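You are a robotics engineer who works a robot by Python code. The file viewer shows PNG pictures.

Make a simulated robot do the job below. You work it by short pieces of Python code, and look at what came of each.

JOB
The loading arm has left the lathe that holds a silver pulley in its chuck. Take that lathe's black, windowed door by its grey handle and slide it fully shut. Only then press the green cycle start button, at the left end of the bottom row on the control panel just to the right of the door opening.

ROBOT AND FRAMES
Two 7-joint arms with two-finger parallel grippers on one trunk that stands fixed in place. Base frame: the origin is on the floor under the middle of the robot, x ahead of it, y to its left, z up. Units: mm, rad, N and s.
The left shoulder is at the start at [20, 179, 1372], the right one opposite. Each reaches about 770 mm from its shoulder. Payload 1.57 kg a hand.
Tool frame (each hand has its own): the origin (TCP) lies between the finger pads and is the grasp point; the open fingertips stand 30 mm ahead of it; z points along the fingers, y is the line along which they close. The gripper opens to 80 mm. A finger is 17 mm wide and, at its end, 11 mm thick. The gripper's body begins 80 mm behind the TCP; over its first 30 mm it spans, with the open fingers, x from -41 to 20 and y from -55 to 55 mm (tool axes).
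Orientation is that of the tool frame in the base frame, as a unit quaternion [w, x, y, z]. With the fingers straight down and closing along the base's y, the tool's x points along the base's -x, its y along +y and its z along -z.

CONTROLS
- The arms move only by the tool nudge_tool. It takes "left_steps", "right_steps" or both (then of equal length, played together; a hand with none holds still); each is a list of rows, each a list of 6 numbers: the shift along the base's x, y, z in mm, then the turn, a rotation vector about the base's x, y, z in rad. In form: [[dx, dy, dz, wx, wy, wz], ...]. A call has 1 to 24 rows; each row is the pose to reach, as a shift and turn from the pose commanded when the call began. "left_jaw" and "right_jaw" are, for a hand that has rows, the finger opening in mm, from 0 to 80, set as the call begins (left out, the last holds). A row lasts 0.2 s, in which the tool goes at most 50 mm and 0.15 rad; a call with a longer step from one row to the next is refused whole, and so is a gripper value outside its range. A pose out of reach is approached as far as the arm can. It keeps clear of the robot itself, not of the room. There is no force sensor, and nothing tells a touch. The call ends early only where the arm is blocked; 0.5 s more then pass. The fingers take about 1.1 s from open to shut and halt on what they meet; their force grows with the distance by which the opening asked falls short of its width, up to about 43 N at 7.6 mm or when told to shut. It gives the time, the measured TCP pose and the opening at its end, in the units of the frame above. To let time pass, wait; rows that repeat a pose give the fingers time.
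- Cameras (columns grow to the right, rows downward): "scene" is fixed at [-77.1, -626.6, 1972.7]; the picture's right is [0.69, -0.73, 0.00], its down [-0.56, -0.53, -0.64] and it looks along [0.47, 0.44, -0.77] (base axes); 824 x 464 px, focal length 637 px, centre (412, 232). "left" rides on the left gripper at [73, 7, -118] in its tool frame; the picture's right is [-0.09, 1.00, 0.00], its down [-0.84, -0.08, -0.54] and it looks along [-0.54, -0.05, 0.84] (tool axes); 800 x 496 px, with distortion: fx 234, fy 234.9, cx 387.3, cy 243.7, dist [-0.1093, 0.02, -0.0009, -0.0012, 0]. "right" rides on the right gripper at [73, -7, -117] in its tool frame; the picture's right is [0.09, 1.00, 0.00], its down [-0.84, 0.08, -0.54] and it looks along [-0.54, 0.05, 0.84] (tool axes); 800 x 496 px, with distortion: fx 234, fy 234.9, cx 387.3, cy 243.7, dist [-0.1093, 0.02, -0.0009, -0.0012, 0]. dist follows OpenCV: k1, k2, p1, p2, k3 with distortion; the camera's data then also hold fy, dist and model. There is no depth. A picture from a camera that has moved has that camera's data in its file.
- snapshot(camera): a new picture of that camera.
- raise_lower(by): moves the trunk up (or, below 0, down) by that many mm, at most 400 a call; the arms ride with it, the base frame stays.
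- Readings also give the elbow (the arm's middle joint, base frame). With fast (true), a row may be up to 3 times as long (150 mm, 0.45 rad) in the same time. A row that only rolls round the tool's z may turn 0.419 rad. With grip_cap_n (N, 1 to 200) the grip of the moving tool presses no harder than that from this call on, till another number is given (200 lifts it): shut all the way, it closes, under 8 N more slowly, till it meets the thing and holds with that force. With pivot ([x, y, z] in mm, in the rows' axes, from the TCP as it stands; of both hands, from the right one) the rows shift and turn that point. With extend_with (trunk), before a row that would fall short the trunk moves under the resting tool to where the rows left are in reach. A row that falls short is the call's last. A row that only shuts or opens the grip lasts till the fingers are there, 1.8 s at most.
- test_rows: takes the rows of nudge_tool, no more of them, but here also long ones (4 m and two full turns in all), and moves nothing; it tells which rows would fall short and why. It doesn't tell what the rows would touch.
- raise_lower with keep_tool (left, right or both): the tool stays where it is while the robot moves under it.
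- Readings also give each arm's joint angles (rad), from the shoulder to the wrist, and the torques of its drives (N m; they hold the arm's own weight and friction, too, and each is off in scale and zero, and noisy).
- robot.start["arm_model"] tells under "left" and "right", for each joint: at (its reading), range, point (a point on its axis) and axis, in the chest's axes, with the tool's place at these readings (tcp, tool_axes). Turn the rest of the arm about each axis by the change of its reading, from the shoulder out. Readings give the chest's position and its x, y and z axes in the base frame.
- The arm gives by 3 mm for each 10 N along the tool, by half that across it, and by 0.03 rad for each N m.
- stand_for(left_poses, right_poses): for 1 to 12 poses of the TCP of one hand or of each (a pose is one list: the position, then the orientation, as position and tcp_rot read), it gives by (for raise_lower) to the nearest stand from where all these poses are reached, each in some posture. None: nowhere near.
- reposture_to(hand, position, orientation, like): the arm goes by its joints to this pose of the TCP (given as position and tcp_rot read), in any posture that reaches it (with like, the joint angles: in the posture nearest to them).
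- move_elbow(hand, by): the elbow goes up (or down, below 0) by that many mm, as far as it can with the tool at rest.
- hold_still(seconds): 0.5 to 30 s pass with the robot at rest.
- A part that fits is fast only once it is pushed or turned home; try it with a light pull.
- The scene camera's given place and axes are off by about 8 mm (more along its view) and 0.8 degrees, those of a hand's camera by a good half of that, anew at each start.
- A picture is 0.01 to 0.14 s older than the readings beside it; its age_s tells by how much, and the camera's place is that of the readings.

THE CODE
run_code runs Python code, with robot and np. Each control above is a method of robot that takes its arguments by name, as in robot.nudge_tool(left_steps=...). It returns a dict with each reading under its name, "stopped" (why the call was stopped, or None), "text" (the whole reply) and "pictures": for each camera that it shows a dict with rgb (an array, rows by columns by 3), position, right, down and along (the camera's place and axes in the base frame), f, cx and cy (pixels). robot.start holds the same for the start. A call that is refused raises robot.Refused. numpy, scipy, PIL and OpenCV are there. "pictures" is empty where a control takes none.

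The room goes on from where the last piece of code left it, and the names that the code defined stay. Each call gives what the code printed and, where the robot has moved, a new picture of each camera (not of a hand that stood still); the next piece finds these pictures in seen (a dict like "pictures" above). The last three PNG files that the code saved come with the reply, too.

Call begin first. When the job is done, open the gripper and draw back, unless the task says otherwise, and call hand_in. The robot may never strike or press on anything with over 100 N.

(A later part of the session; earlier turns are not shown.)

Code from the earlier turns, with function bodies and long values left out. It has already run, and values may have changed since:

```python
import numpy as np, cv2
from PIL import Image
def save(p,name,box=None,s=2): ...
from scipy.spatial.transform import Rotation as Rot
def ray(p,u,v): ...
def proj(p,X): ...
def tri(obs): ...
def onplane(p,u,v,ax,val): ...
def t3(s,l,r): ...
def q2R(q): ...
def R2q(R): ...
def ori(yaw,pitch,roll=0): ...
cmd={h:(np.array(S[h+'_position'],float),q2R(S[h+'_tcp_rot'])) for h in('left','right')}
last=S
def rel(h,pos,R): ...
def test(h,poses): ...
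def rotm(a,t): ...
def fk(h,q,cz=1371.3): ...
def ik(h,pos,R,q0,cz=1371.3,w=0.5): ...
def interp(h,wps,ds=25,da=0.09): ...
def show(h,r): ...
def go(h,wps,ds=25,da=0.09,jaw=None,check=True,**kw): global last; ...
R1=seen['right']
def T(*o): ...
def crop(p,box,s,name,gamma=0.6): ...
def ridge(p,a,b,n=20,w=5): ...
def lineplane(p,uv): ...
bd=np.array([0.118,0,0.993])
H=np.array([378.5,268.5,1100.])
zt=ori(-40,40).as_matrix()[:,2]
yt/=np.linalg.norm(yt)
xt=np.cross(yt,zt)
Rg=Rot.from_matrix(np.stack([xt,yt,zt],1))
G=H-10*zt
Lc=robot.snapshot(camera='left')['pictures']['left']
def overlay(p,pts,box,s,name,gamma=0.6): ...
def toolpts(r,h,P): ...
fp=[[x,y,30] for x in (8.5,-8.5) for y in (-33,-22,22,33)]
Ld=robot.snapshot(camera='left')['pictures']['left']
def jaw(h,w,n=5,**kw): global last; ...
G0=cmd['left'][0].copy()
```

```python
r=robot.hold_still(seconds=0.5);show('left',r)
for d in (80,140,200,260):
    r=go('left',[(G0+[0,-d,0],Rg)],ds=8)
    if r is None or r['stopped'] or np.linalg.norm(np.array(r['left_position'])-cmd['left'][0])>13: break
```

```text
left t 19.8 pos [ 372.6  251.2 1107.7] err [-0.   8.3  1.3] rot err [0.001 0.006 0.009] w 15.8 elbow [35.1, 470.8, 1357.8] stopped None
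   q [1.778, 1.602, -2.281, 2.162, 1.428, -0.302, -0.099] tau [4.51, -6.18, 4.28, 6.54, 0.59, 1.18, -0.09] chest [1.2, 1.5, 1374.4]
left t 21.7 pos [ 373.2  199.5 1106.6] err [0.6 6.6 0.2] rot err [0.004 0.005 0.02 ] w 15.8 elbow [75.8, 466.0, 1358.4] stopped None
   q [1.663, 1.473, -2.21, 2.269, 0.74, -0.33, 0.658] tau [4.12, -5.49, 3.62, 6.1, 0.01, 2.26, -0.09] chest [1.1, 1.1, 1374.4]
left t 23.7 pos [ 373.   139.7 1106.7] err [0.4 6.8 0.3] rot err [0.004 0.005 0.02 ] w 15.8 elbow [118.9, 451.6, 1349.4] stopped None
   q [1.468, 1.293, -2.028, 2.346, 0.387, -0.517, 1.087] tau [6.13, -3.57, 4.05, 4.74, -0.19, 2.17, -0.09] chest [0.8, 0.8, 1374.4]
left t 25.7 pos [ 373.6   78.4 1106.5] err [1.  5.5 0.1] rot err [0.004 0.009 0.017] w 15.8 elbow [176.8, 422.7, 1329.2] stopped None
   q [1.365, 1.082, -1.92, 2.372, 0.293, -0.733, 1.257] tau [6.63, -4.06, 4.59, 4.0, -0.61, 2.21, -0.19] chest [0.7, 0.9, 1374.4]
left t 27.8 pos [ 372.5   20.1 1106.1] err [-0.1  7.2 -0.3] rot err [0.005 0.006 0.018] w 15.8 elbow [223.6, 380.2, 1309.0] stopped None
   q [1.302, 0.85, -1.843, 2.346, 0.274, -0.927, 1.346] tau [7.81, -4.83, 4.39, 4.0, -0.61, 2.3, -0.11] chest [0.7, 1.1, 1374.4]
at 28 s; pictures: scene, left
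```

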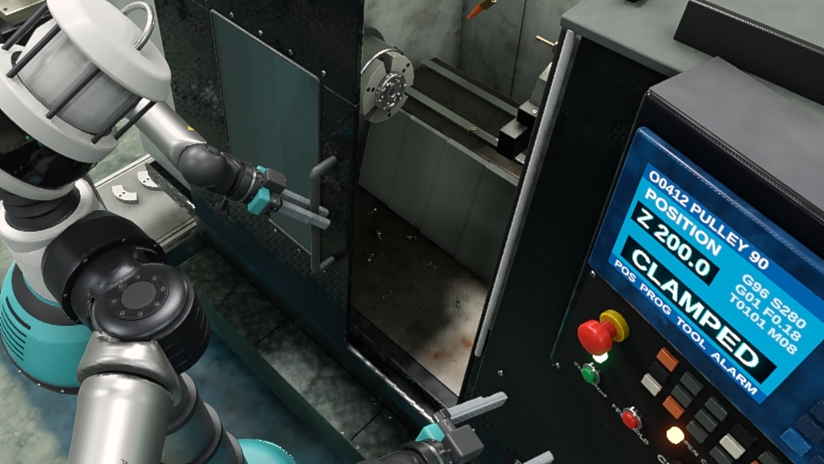

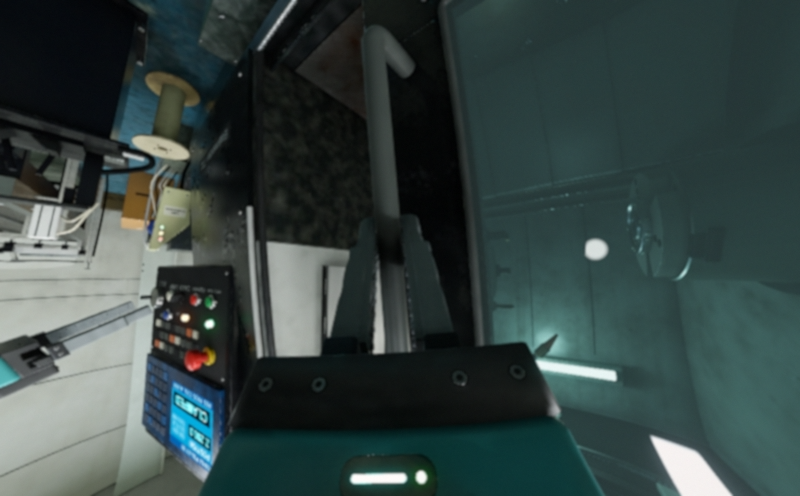

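```python
test('left',[(G0+[0,-d,0],Rg) for d in (320,380,440,500,540,560,570,580,590,600)])
for d in (320,380,440,495):
    r=go('left',[(G0+[0,-d,0],Rg)],ds=8)
    if r is None or r['stopped'] or np.linalg.norm(np.array(r['left_position'])-cmd['left'][0])>12: break
R2=robot.snapshot(camera='right')['pictures']['right'];SC2=robot.snapshot(camera='scene')['pictures']['scene']
crop(R2,(480,0,800,400),3,'a.png');crop(SC2,(380,0,640,464),3,'b.png')
```

```text
every row is in reach
left t 29.7 pos [ 373.2  -41.  1106.3] err [ 0.6  6.1 -0.1] rot err [0.005 0.008 0.018] w 15.8 elbow [261.9, 325.3, 1293.0] stopped None
   q [1.285, 0.613, -1.803, 2.269, 0.293, -1.075, 1.41] tau [9.68, -4.05, 5.98, 3.21, -1.18, 2.3, -0.16] chest [-0.9, 0.7, 1372.0]
left t 31.7 pos [ 373.   -99.9 1107.5] err [0.4 7.2 1.1] rot err [0.005 0.008 0.018] w 15.8 elbow [283.9, 264.9, 1280.5] stopped None
   q [1.253, 0.391, -1.768, 2.138, 0.311, -1.162, 1.436] tau [9.61, -5.62, 6.34, 3.0, -1.37, 2.11, -0.24] chest [-0.5, 1.3, 1375.1]
left t 33.7 pos [ 373.1 -161.8 1106.5] err [0.5 5.3 0.1] rot err [0.005 0.008 0.013] w 15.8 elbow [293.1, 200.5, 1275.2] stopped None
   q [1.236, 0.178, -1.742, 1.969, 0.339, -1.203, 1.44] tau [9.07, -5.4, 5.59, 1.54, -0.98, 1.97, -0.21] chest [-0.7, 1.2, 1374.8]
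left t 35.5 pos [ 373.7 -216.8 1106.5] err [1.1 5.3 0.1] rot err [0.005 0.008 0.013] w 15.8 elbow [291.5, 147.1, 1270.2] stopped None
   q [1.223, -0.009, -1.721, 1.782, 0.367, -1.208, 1.428] tau [10.37, -6.61, 6.63, 2.34, -1.28, 2.24, -0.13] chest [0.1, 2.2, 1373.1]
at 36 s; pictures: scene, left, a.png, b.png
```

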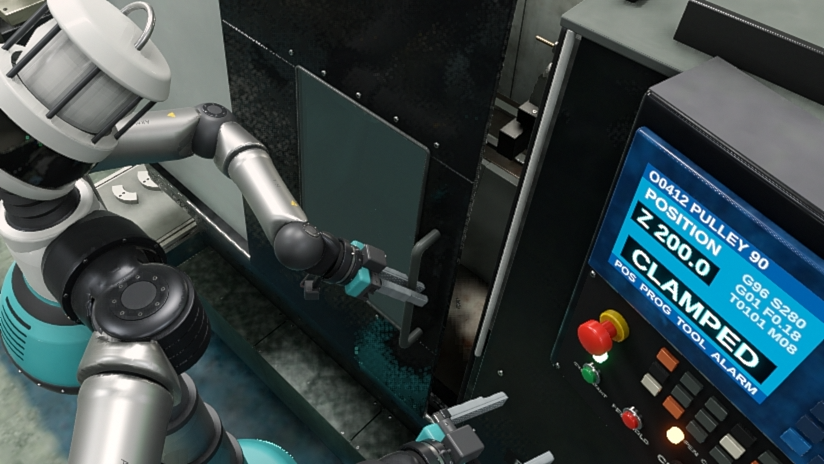

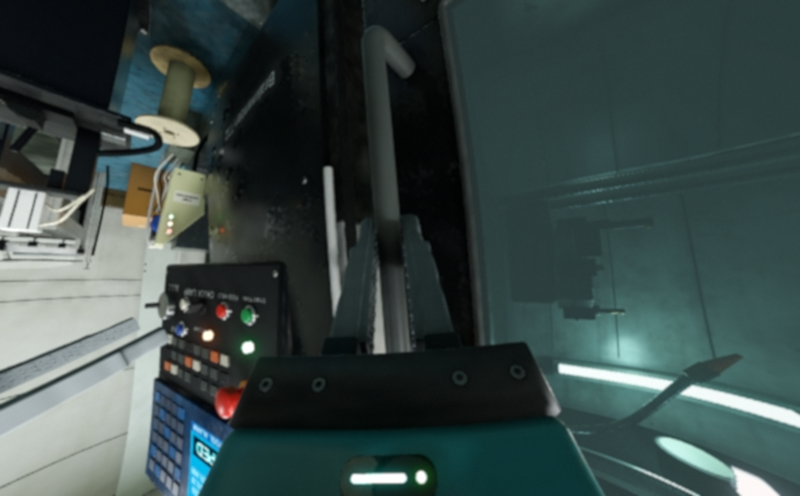

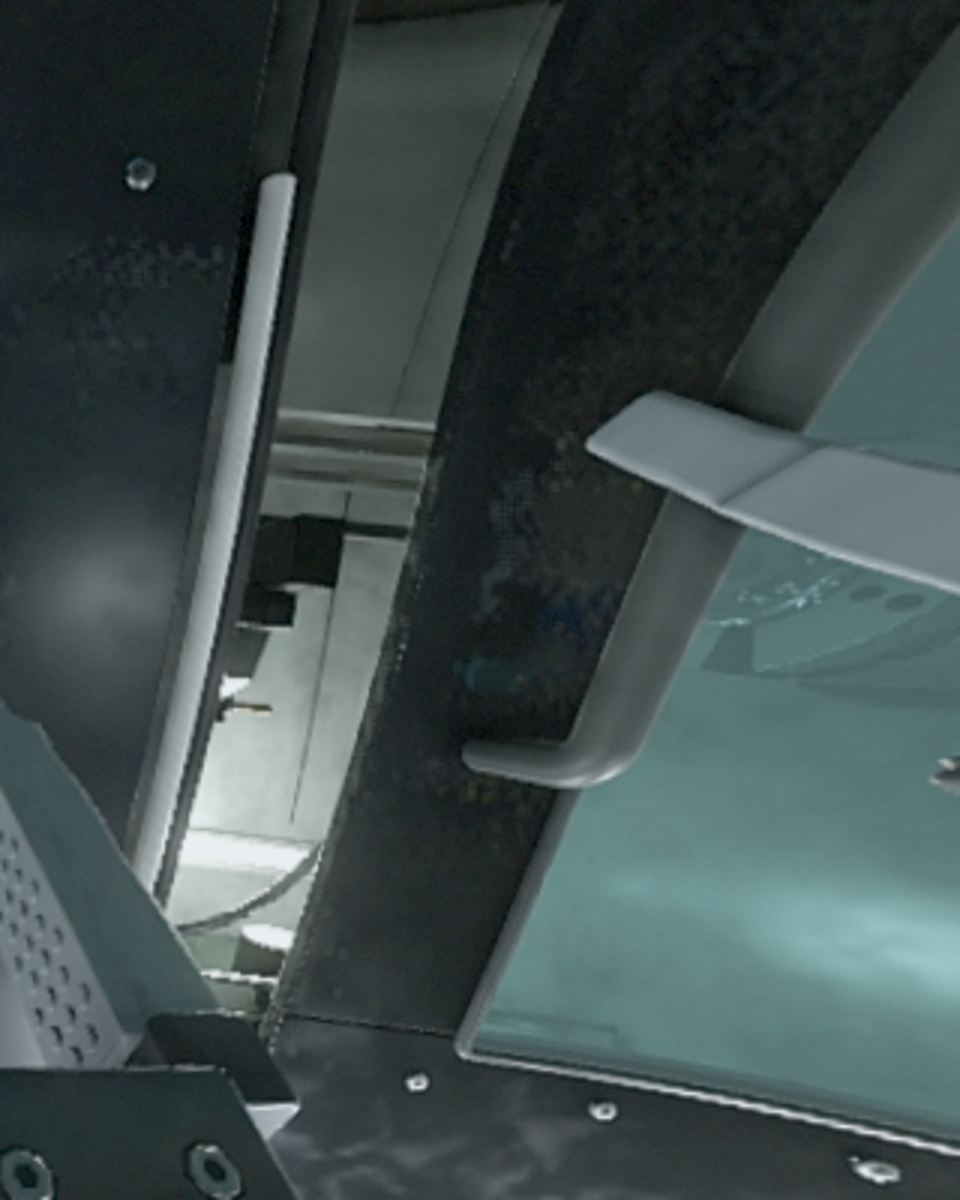

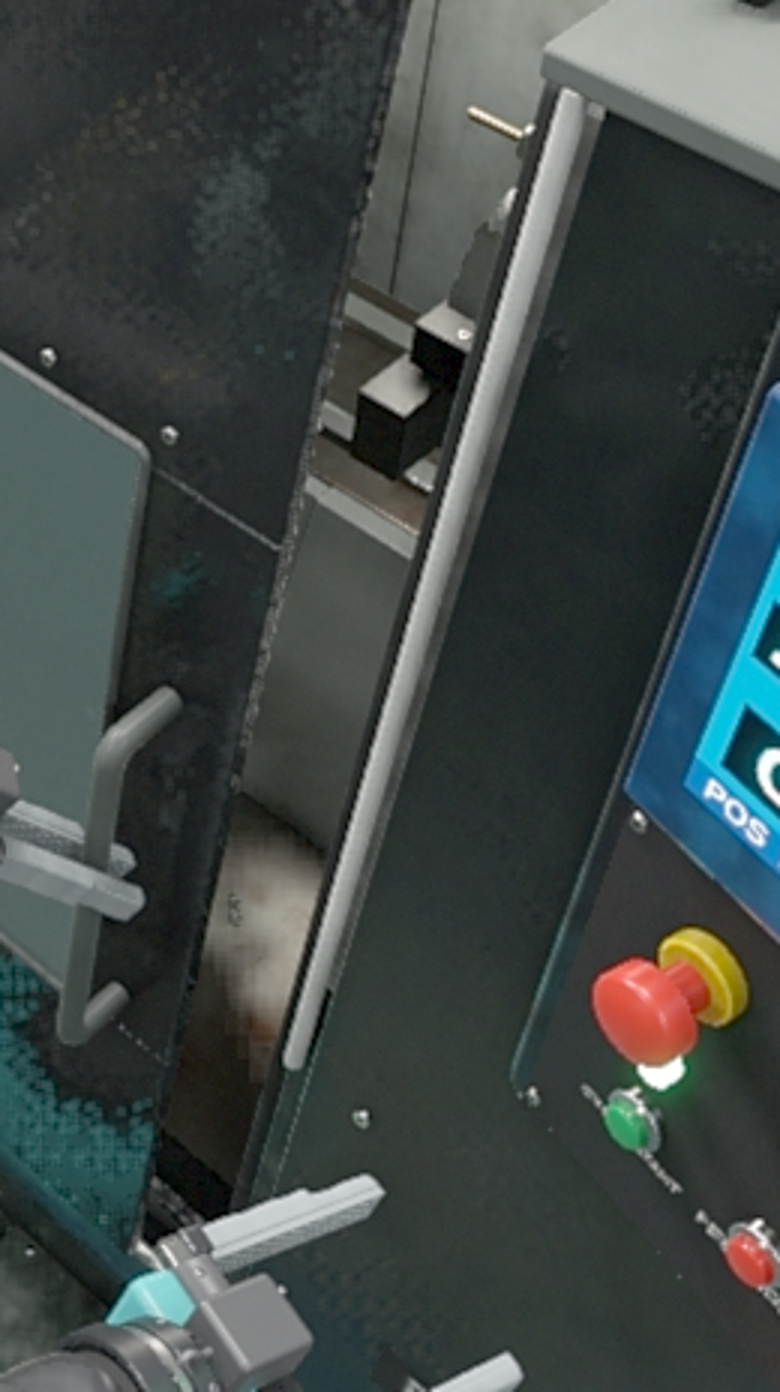

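```python
def ondoor(p,u,v,off=0):
    o,d=ray(p,u,v);n=np.array([0.993,0,-0.118]);c=np.array([422+off,0,1100]);return (o+d*((c-o)@n)/(d@n)).round(1)
print('door edge',ondoor(R2,480+432/3,440/3),'jamb',ondoor(R2,480+273/3,440/3),'strip',ondoor(R2,480+258/3,440/3),'foot',ondoor(R2,480+468/3,755/3))
print('scene: door edge',ondoor(SC2,380+283/3,548/3),'jamb',ondoor(SC2,380+400/3,610/3),'foot',ondoor(SC2,380+172/3,700/3))
for d in (515,530):
    r=go('left',[(G0+[0,-d,0],Rg)],ds=4)
    if r is None or r['stopped'] or np.linalg.norm(np.array(r['left_position'])-cmd['left'][0])>9: break
R3=robot.snapshot(camera='right')['pictures']['right'];SC3=robot.snapshot(camera='scene')['pictures']['scene']
crop(R3,(480,0,800,400),3,'a.png');crop(SC3,(380,0,640,464),3,'b.png')
```

```text
door edge [ 420.2 -263.4 1084.9] jamb [ 420.8 -323.1 1090. ] strip [ 420.9 -328.8 1090.5] foot [ 434.4 -217.1 1204.2]
scene: door edge [ 448.2 -254.1 1320.1] jamb [ 449.  -322.3 1326.8] foot [ 431.5 -203.9 1180.3]
left t 36.9 pos [ 374.  -235.7 1107.9] err [1.4 6.4 1.5] rot err [0.005 0.008 0.013] w 15.8 elbow [289.6, 132.7, 1273.5] stopped None
   q [1.227, -0.073, -1.726, 1.705, 0.379, -1.194, 1.429] tau [10.65, -7.45, 7.15, 2.11, -1.67, 2.43, -0.14] chest [-0.6, 2.8, 1375.2]
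left t 38.0 pos [ 373.1 -248.9 1106.8] err [0.5 8.2 0.4] rot err [0.005 0.008 0.013] w 15.8 elbow [284.6, 119.2, 1273.1] stopped None
   q [1.22, -0.12, -1.721, 1.648, 0.382, -1.187, 1.417] tau [9.99, -8.02, 6.83, 2.18, -1.5, 2.5, -0.14] chest [-0.8, 3.1, 1375.2]
at 38 s; pictures: scene, left, a.png, b.png
```

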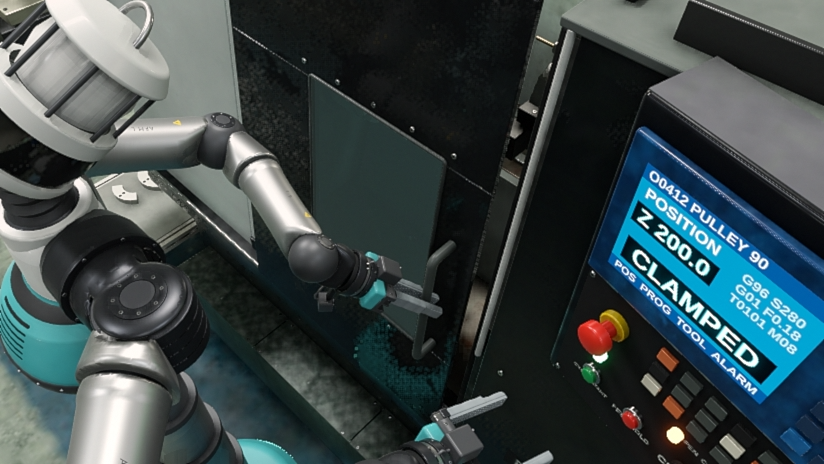

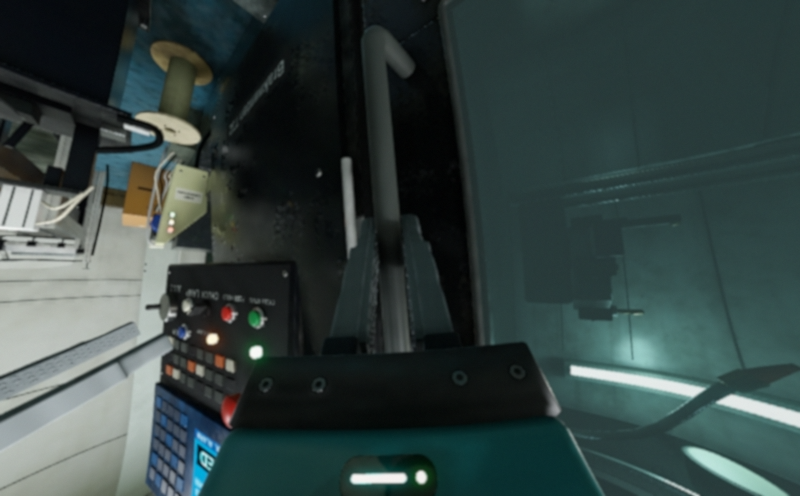

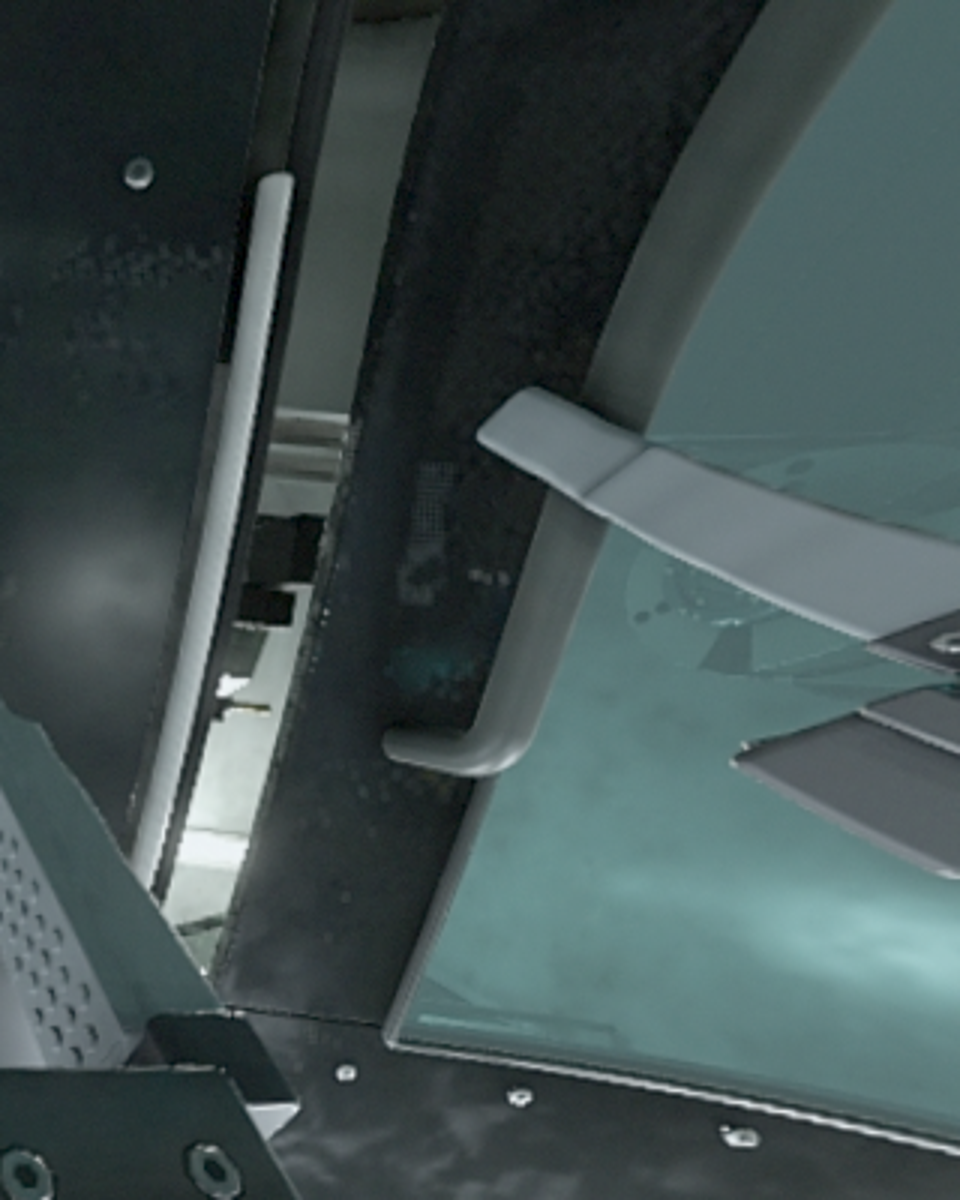

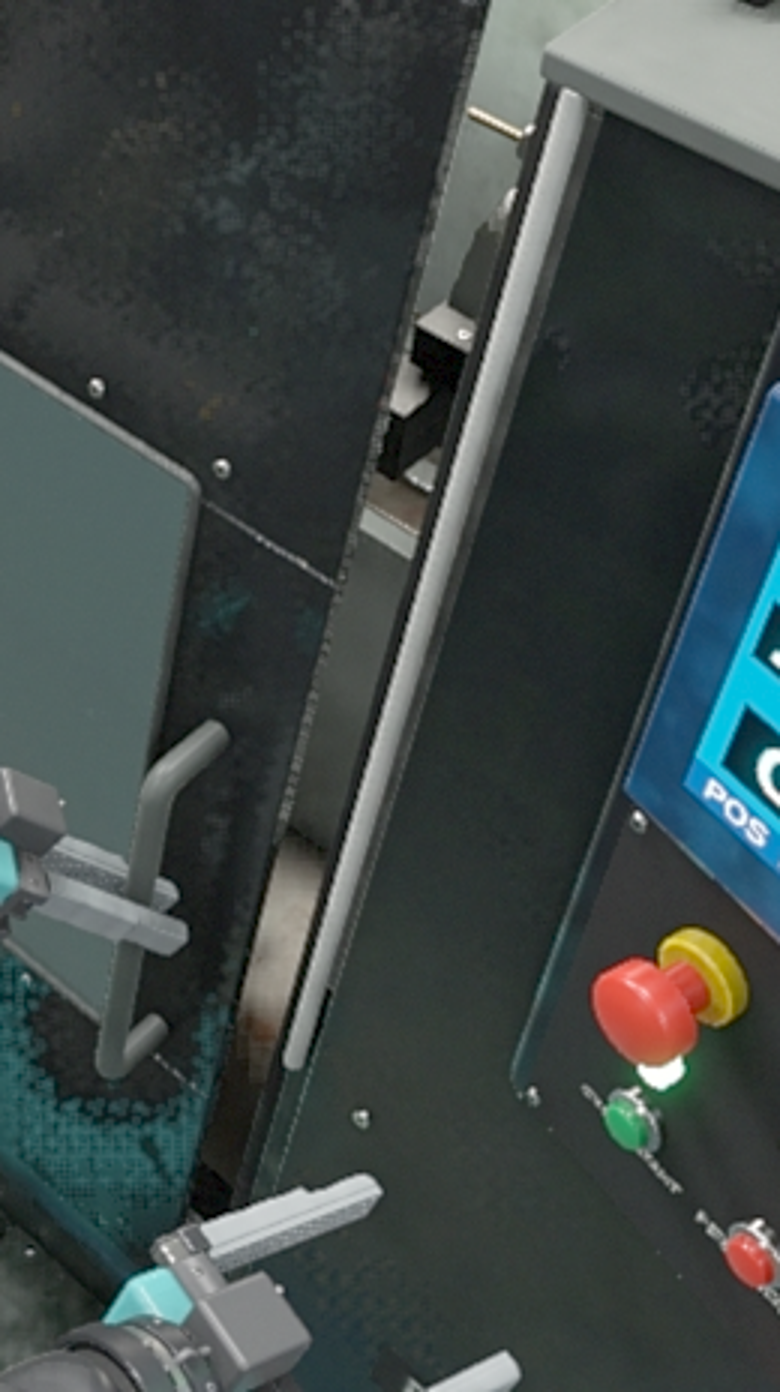

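```python
log=[]
for d in range(535,591,5):
    r=go('left',[(G0+[0,-d,0],Rg)],ds=2.5)
    if r is None or r['stopped']: break
    log.append((d,r['left_position'][1]))
    if np.linalg.norm(np.array(r['left_position'])-cmd['left'][0])>11.5: break
print(log)
R4=robot.snapshot(camera='right')['pictures']['right'];SC4=robot.snapshot(camera='scene')['pictures']['scene']
crop(R4,(480,0,800,400),3,'a.png');crop(SC4,(380,0,640,464),3,'b.png')
```

```text
left t 38.8 pos [ 374.4 -254.7 1106.7] err [1.8 7.4 0.3] rot err [0.005 0.008 0.013] w 15.8 elbow [286.2, 111.6, 1269.6] stopped None
   q [1.216, -0.14, -1.717, 1.623, 0.384, -1.183, 1.414] tau [10.24, -7.78, 6.8, 2.07, -1.37, 2.44, -0.22] chest [-0.5, 2.7, 1375.2]
left t 39.5 pos [ 373.  -261.7 1106.1] err [ 0.4  5.4 -0.3] rot err [0.005 0.008 0.013] w 15.8 elbow [285.8, 105.3, 1271.2] stopped None
   q [1.213, -0.159, -1.716, 1.6, 0.386, -1.18, 1.408] tau [10.38, -7.97, 6.44, 2.25, -1.45, 2.3, -0.15] chest [-0.5, 2.7, 1375.2]
left t 40.3 pos [ 373.2 -263.7 1106.5] err [0.6 8.4 0.1] rot err [0.005 0.008 0.013] w 15.8 elbow [281.2, 100.3, 1268.3] stopped None
   q [1.211, -0.175, -1.714, 1.578, 0.389, -1.175, 1.403] tau [9.66, -7.45, 5.99, 1.77, -1.38, 2.23, -0.15] chest [-1.0, 3.1, 1375.2]
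left t 41.0 pos [ 372.7 -266.7 1107. ] err [ 0.1 10.4  0.6] rot err [0.005 0.008 0.013] w 15.8 elbow [279.9, 98.8, 1270.8] stopped None
   q [1.21, -0.185, -1.712, 1.562, 0.391, -1.173, 1.4] tau [10.9, -8.53, 6.72, 2.25, -1.8, 2.9, -0.15] chest [-0.9, 1.4, 1375.7]
left t 41.5 pos [ 372.6 -266.7 1107. ] err [-0.  15.4  0.6] rot err [0.006 0.008 0.016] w 15.8 elbow [279.1, 98.0, 1266.1] stopped None
   q [1.208, -0.19, -1.71, 1.555, 0.391, -1.171, 1.396] tau [10.56, -12.01, 8.26, 2.42, -2.24, 4.25, -0.15] chest [-1.3, 3.9, 1374.5]
!! time_s: 41.5
left_position: [372.6, -266.7, 1107.0]
left_tcp_rot: [0.387, 0.264, 0.869, -0.158]
left_width: 15.8
left_joint angles: [1.208, -0.19, -1.71, 1.555, 0.391, -1.171, 1.396]
left_joint torques: [10.56, -12.01, 8.26, 2.42, -2.24, 4.25, -0.15]
left_elbow: [279.1, 98.0, 1266.1]
right_position: [255.3, -495.4, 1201.6]
right_tcp_rot: [0.535, 0.106, 0.835, -0.068]
right_width: 80.1
right_joint angles: [1.583, 2.423, -1.925, 2.26, -2.347, 0.206, -2.557]
right_joint torques: [-1.78, 0.75, 4.47, 2.25, -0.19, -1.02, -0.1]
right_elbow: [-179.3, -390.3, 1360.2]
left joints allow a turn about the tool's z of: [4.887, -1.396]
trunk travel left (down, up): [-426.0, 144.0]
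chest position: [-1.3, 3.9, 1374.5]
chest axes: [[1.0, 0.0, 0.0008], [0.0, 1.0, -0.0034], [-0.0008, 0.0034, 1.0]]
[(535, -254.7), (540, -261.7), (545, -263.7), (550, -266.7), (555, -266.7)]
at 42 s; pictures: scene, left, a.png, b.png
```

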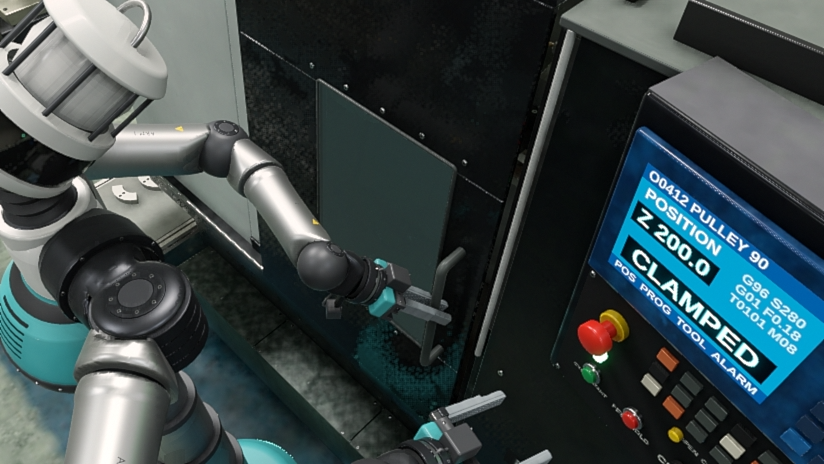

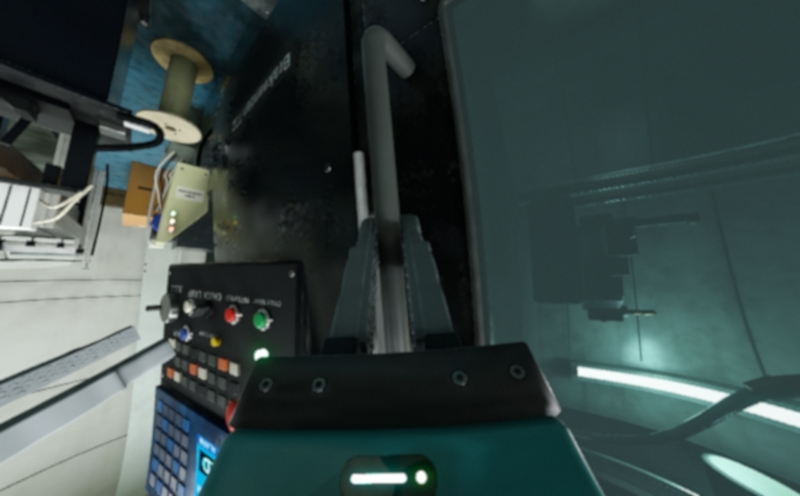

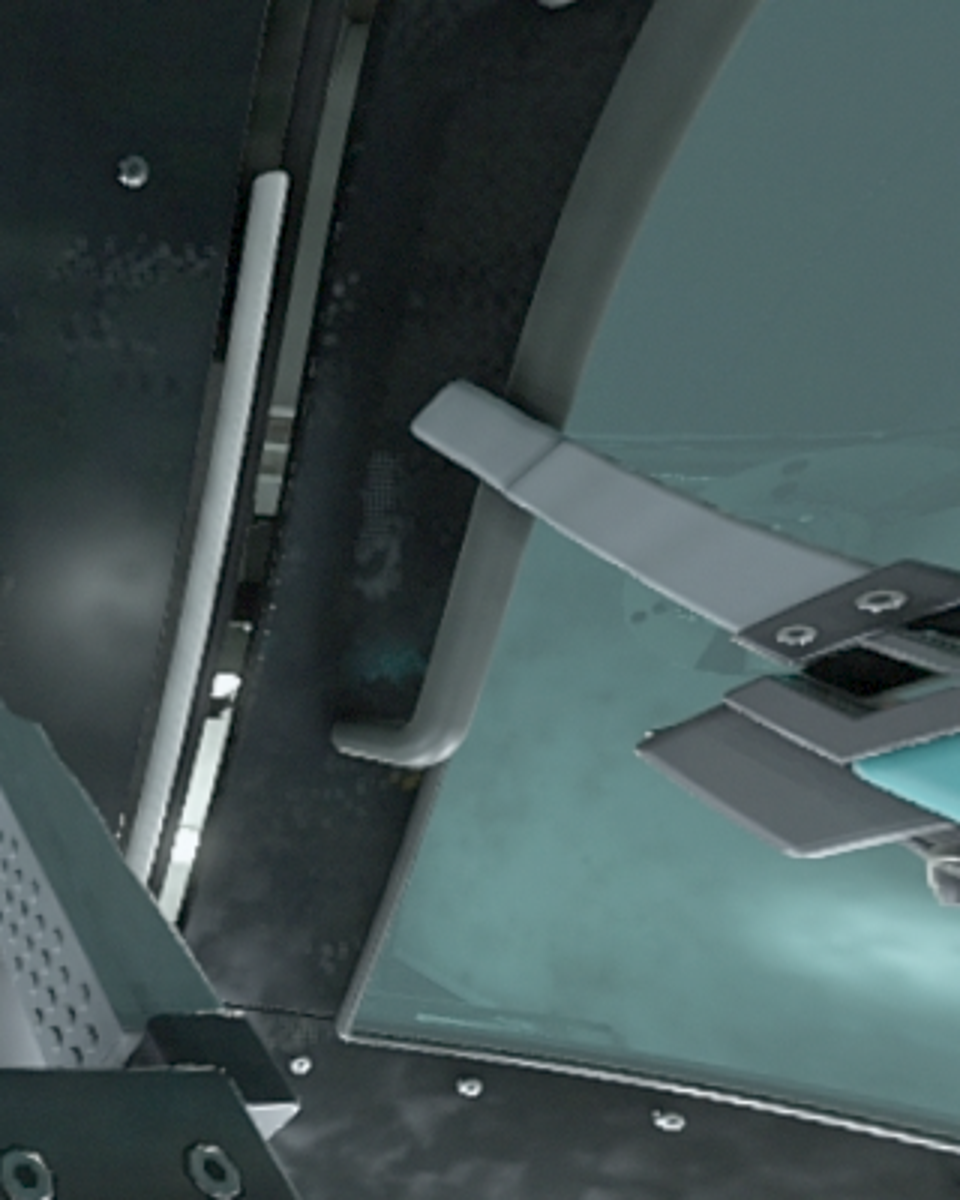

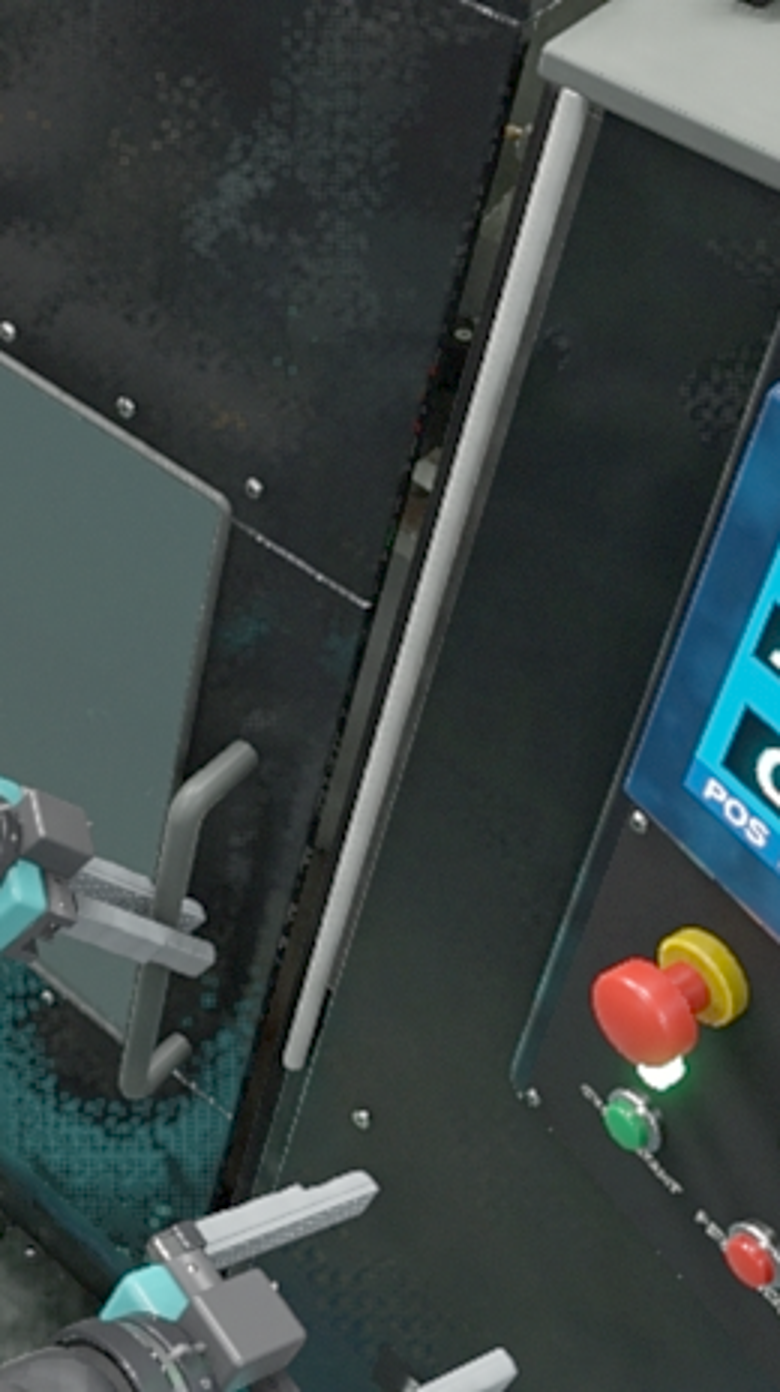

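```python
def jac(h,r):
    p,R,pts,axs=fk(h,np.array(r[h+'_joint angles']),r['chest position'][2])
    return np.array([np.r_[np.cross(a,(p-c)/1000),a] for a,c in zip(axs,pts)]).T
J=jac('left',last);print(J.round(3))
dt=np.array([10.56,-12.01,8.26,2.42,-2.24,4.25,-0.15])-np.array([10.9,-8.53,6.72,2.25,-1.8,2.9,-0.15])
print('dF for last 5 mm',np.linalg.lstsq(J[:3].T,dt,rcond=None)[0])
print('door edge',ondoor(R4,480+292/3,440/3),'jamb',ondoor(R4,480+266/3,440/3))
def cropr(p,box,s,name,gamma=0.6):
    crop(p,box,s,name,gamma);Image.open(name).rotate(180).save(name)
cropr(R4,(90,110,470,360),4,'a.png');cropr(R1,(90,110,470,360),4,'b.png')
crop(SC4,(480,0,620,160),7,'c.png',0.5)
```

```text
[[ 0.268  0.421  0.106 -0.366 -0.126 -0.1   -0.   ]
 [ 0.     0.427 -0.123 -0.141  0.037 -0.18  -0.   ]
 [ 0.354 -0.16   0.346  0.108 -0.142  0.042  0.   ]
 [ 0.     0.355 -0.918 -0.327  0.209 -0.654 -0.588]
 [-1.     0.     0.189  0.136  0.975  0.192  0.479]
 [ 0.     0.935  0.349 -0.935  0.069 -0.732  0.651]]
dF for last 5 mm [  3.03247567 -11.77895471  -2.12209716]
door edge [ 420.6 -312.  1088.2] jamb [ 420.7 -322.  1089. ]
at 42 s; pictures: a.png, b.png, c.png
```

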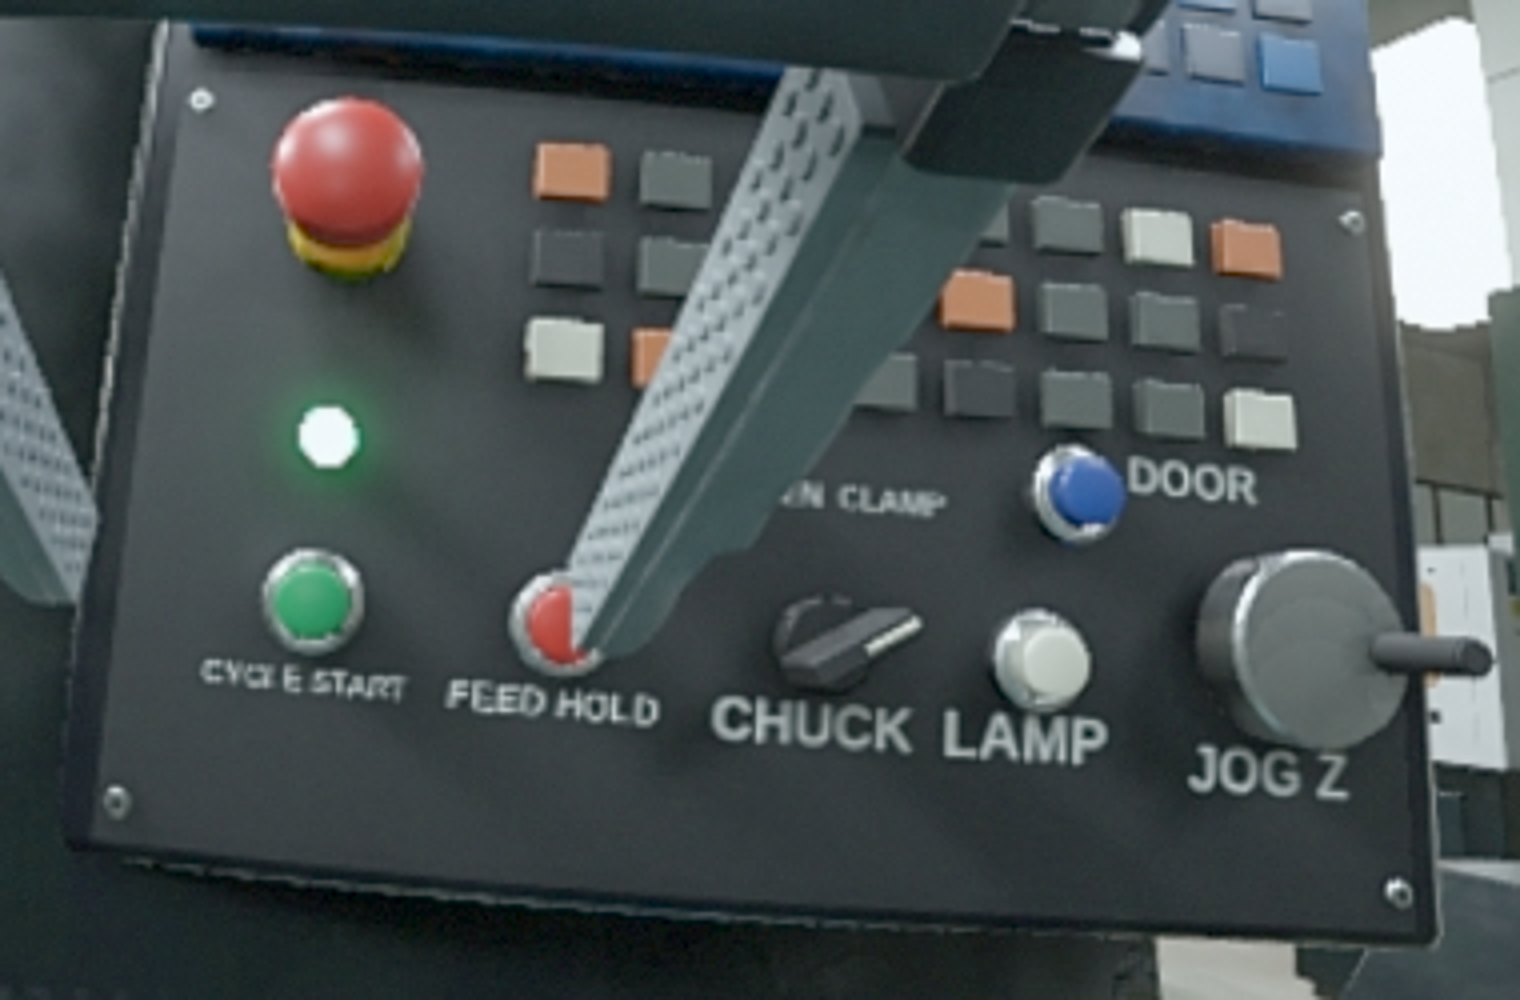

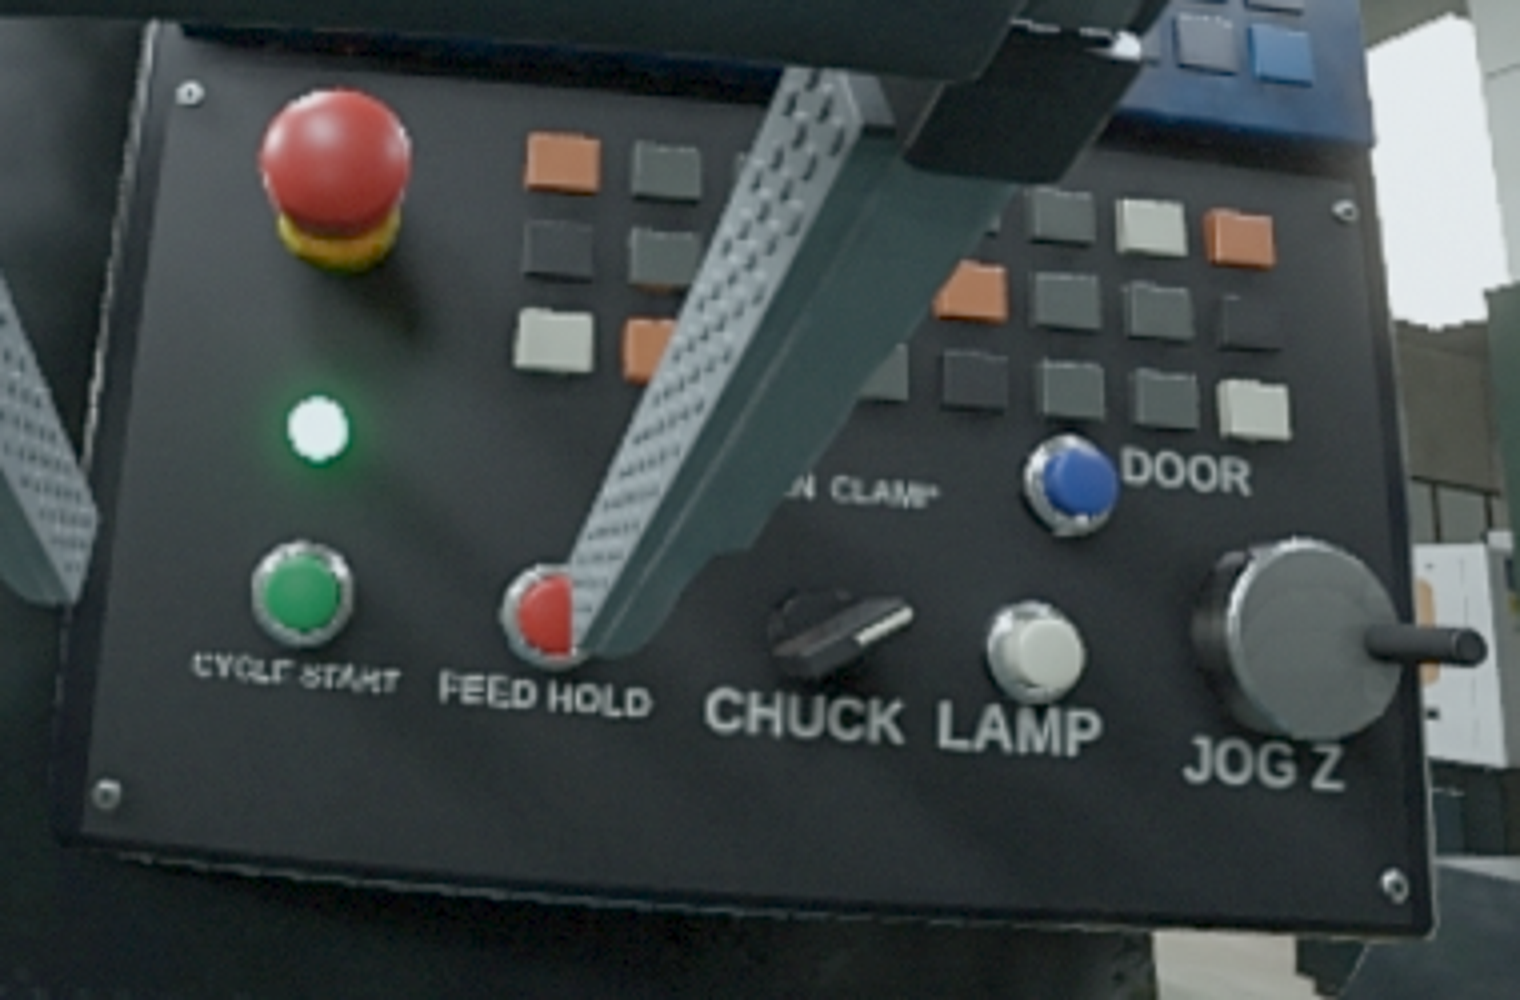

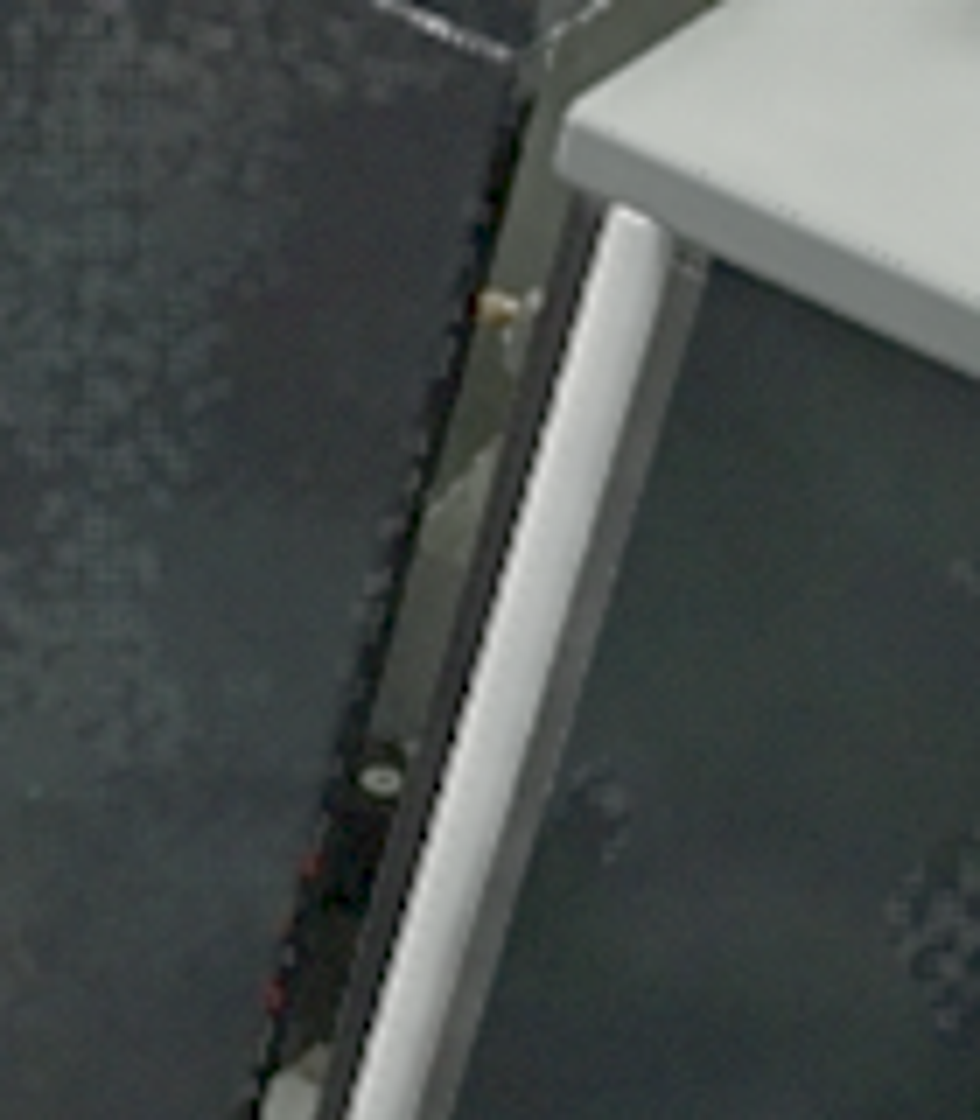

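```python
def step(h,pos,R,n=2,**kw):
    global last
    p0,_=cmd[h];rows=[rel(h,p0+(np.array(pos)-p0)*(i+1)/n,R) for i in range(n)]
    r=robot.nudge_tool(**{h+'_steps':rows},**kw);last=r;cmd[h]=(np.array(pos,float),R);show(h,r);return r
for d in (558,561,564):
    r=step('left',G0+[0,-d,0],Rg)
    if r['stopped'] or r['left_joint torques'][5]>7.5: print(r['text']);break
R5=robot.snapshot(camera='right')['pictures']['right']
crop(R5,(480,0,800,400),3,'a.png')
```

```text
left t 42.2 pos [ 372.7 -266.7 1107. ] err [ 0.1 18.4  0.6] rot err [0.007 0.008 0.018] w 15.8 elbow [280.6, 94.0, 1271.2] stopped None
   q [1.206, -0.195, -1.71, 1.548, 0.391, -1.176, 1.396] tau [10.96, -13.66, 9.01, 3.2, -2.74, 4.98, -0.11] chest [-0.1, 4.9, 1374.4]
left t 42.8 pos [ 372.7 -266.8 1107. ] err [ 0.1 21.3  0.6] rot err [0.008 0.007 0.026] w 15.8 elbow [275.9, 92.3, 1268.3] stopped None
   q [1.203, -0.204, -1.71, 1.539, 0.389, -1.183, 1.398] tau [9.99, -16.0, 9.09, 3.53, -2.68, 6.06, -0.16] chest [-1.3, 6.4, 1375.1]
left t 43.3 pos [ 372.7 -266.8 1107. ] err [ 0.1 24.3  0.6] rot err [0.009 0.007 0.029] w 15.8 elbow [279.1, 91.8, 1269.4] stopped None
   q [1.203, -0.208, -1.709, 1.534, 0.389, -1.185, 1.398] tau [10.47, -17.07, 9.47, 2.55, -2.93, 6.71, -0.26] chest [-1.5, 8.3, 1374.2]
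at 43 s; pictures: scene, a.png
```

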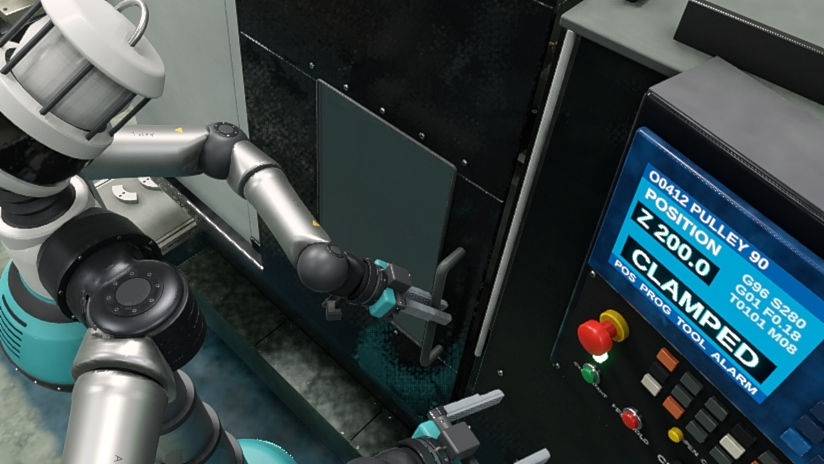

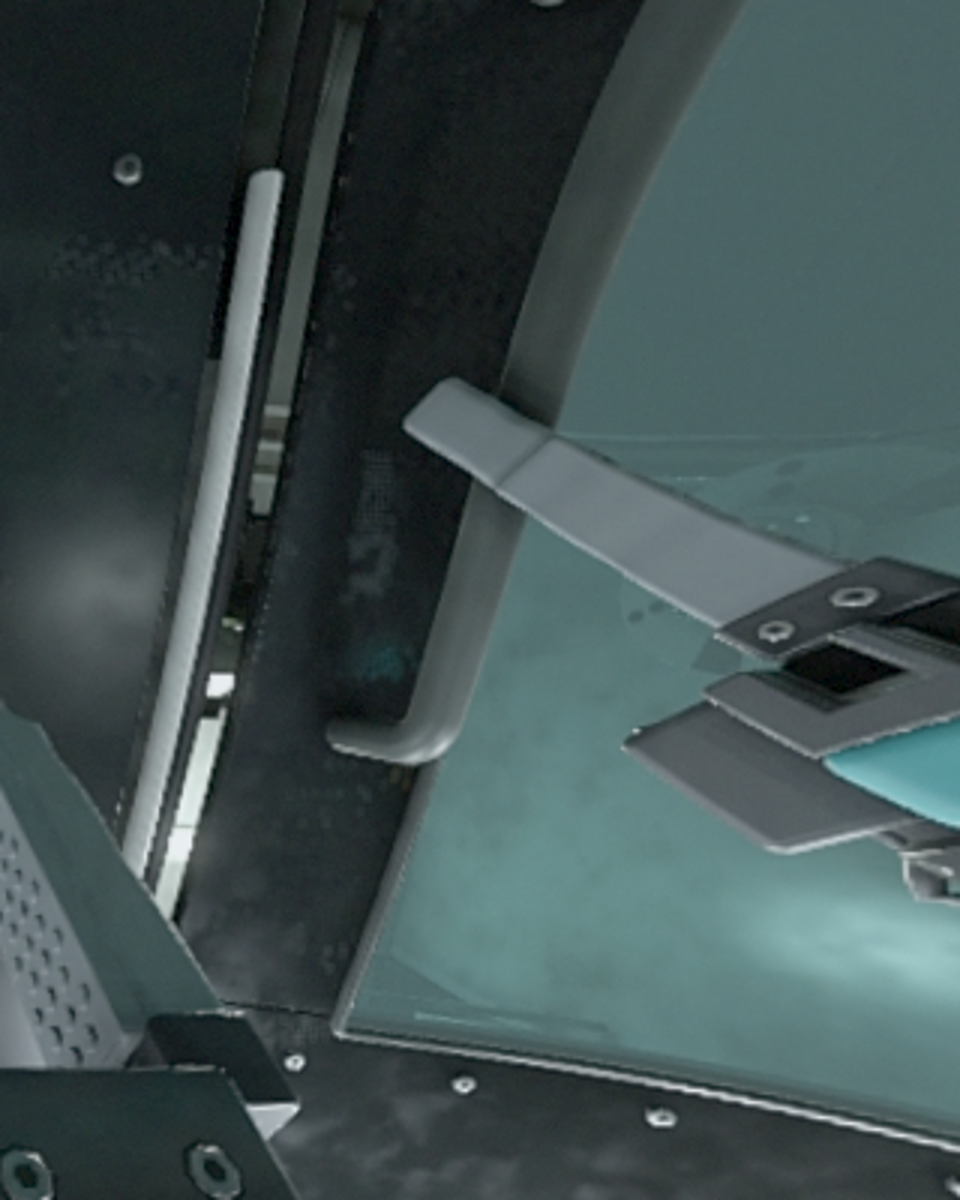

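```python
r=step('left',G0+[0,-548,0],Rg,n=5)
r=step('left',G0+[0,-541.5,0],Rg,n=3)
r=jaw('left',40,n=4)
Ge=cmd['left'][0].copy()
Le=robot.snapshot(camera='left')['pictures']['left'];crop(Le,(280,60,500,360),4,'b.png')
test('left',[(Ge-50*zt,Rg),(Ge-100*zt,Rg)])
```

```text
left t 44.6 pos [ 372.8 -266.8 1107. ] err [0.2 8.3 0.6] rot err [0.005 0.006 0.018] w 15.8 elbow [280.7, 97.8, 1272.2] stopped None
   q [1.223, -0.187, -1.719, 1.569, 0.398, -1.176, 1.415] tau [9.92, -7.65, 6.59, 2.86, -1.71, 2.5, -0.18] chest [-1.4, 0.9, 1371.8]
left t 45.4 pos [ 372.8 -266.8 1107. ] err [0.2 1.8 0.6] rot err [0.    0.004 0.011] w 15.8 elbow [280.7, 97.9, 1273.1] stopped None
   q [1.222, -0.176, -1.719, 1.583, 0.389, -1.173, 1.415] tau [9.05, -3.55, 4.56, 2.69, -0.71, 0.72, -0.14] chest [0.1, 0.1, 1371.5]
left t 47.2 pos [ 372.4 -267.7 1106.3] err [-0.2  0.9 -0.1] rot err [0.001 0.005 0.   ] w 39.7 elbow [285.2, 101.8, 1272.2] stopped None
   q [1.223, -0.175, -1.719, 1.585, 0.391, -1.164, 1.408] tau [10.31, -2.62, 5.5, 1.2, -0.73, 0.22, 0.09] chest [-0.1, 0.1, 1371.5]
every row is in reach
at 47 s; pictures: scene, right, left, b.png
```

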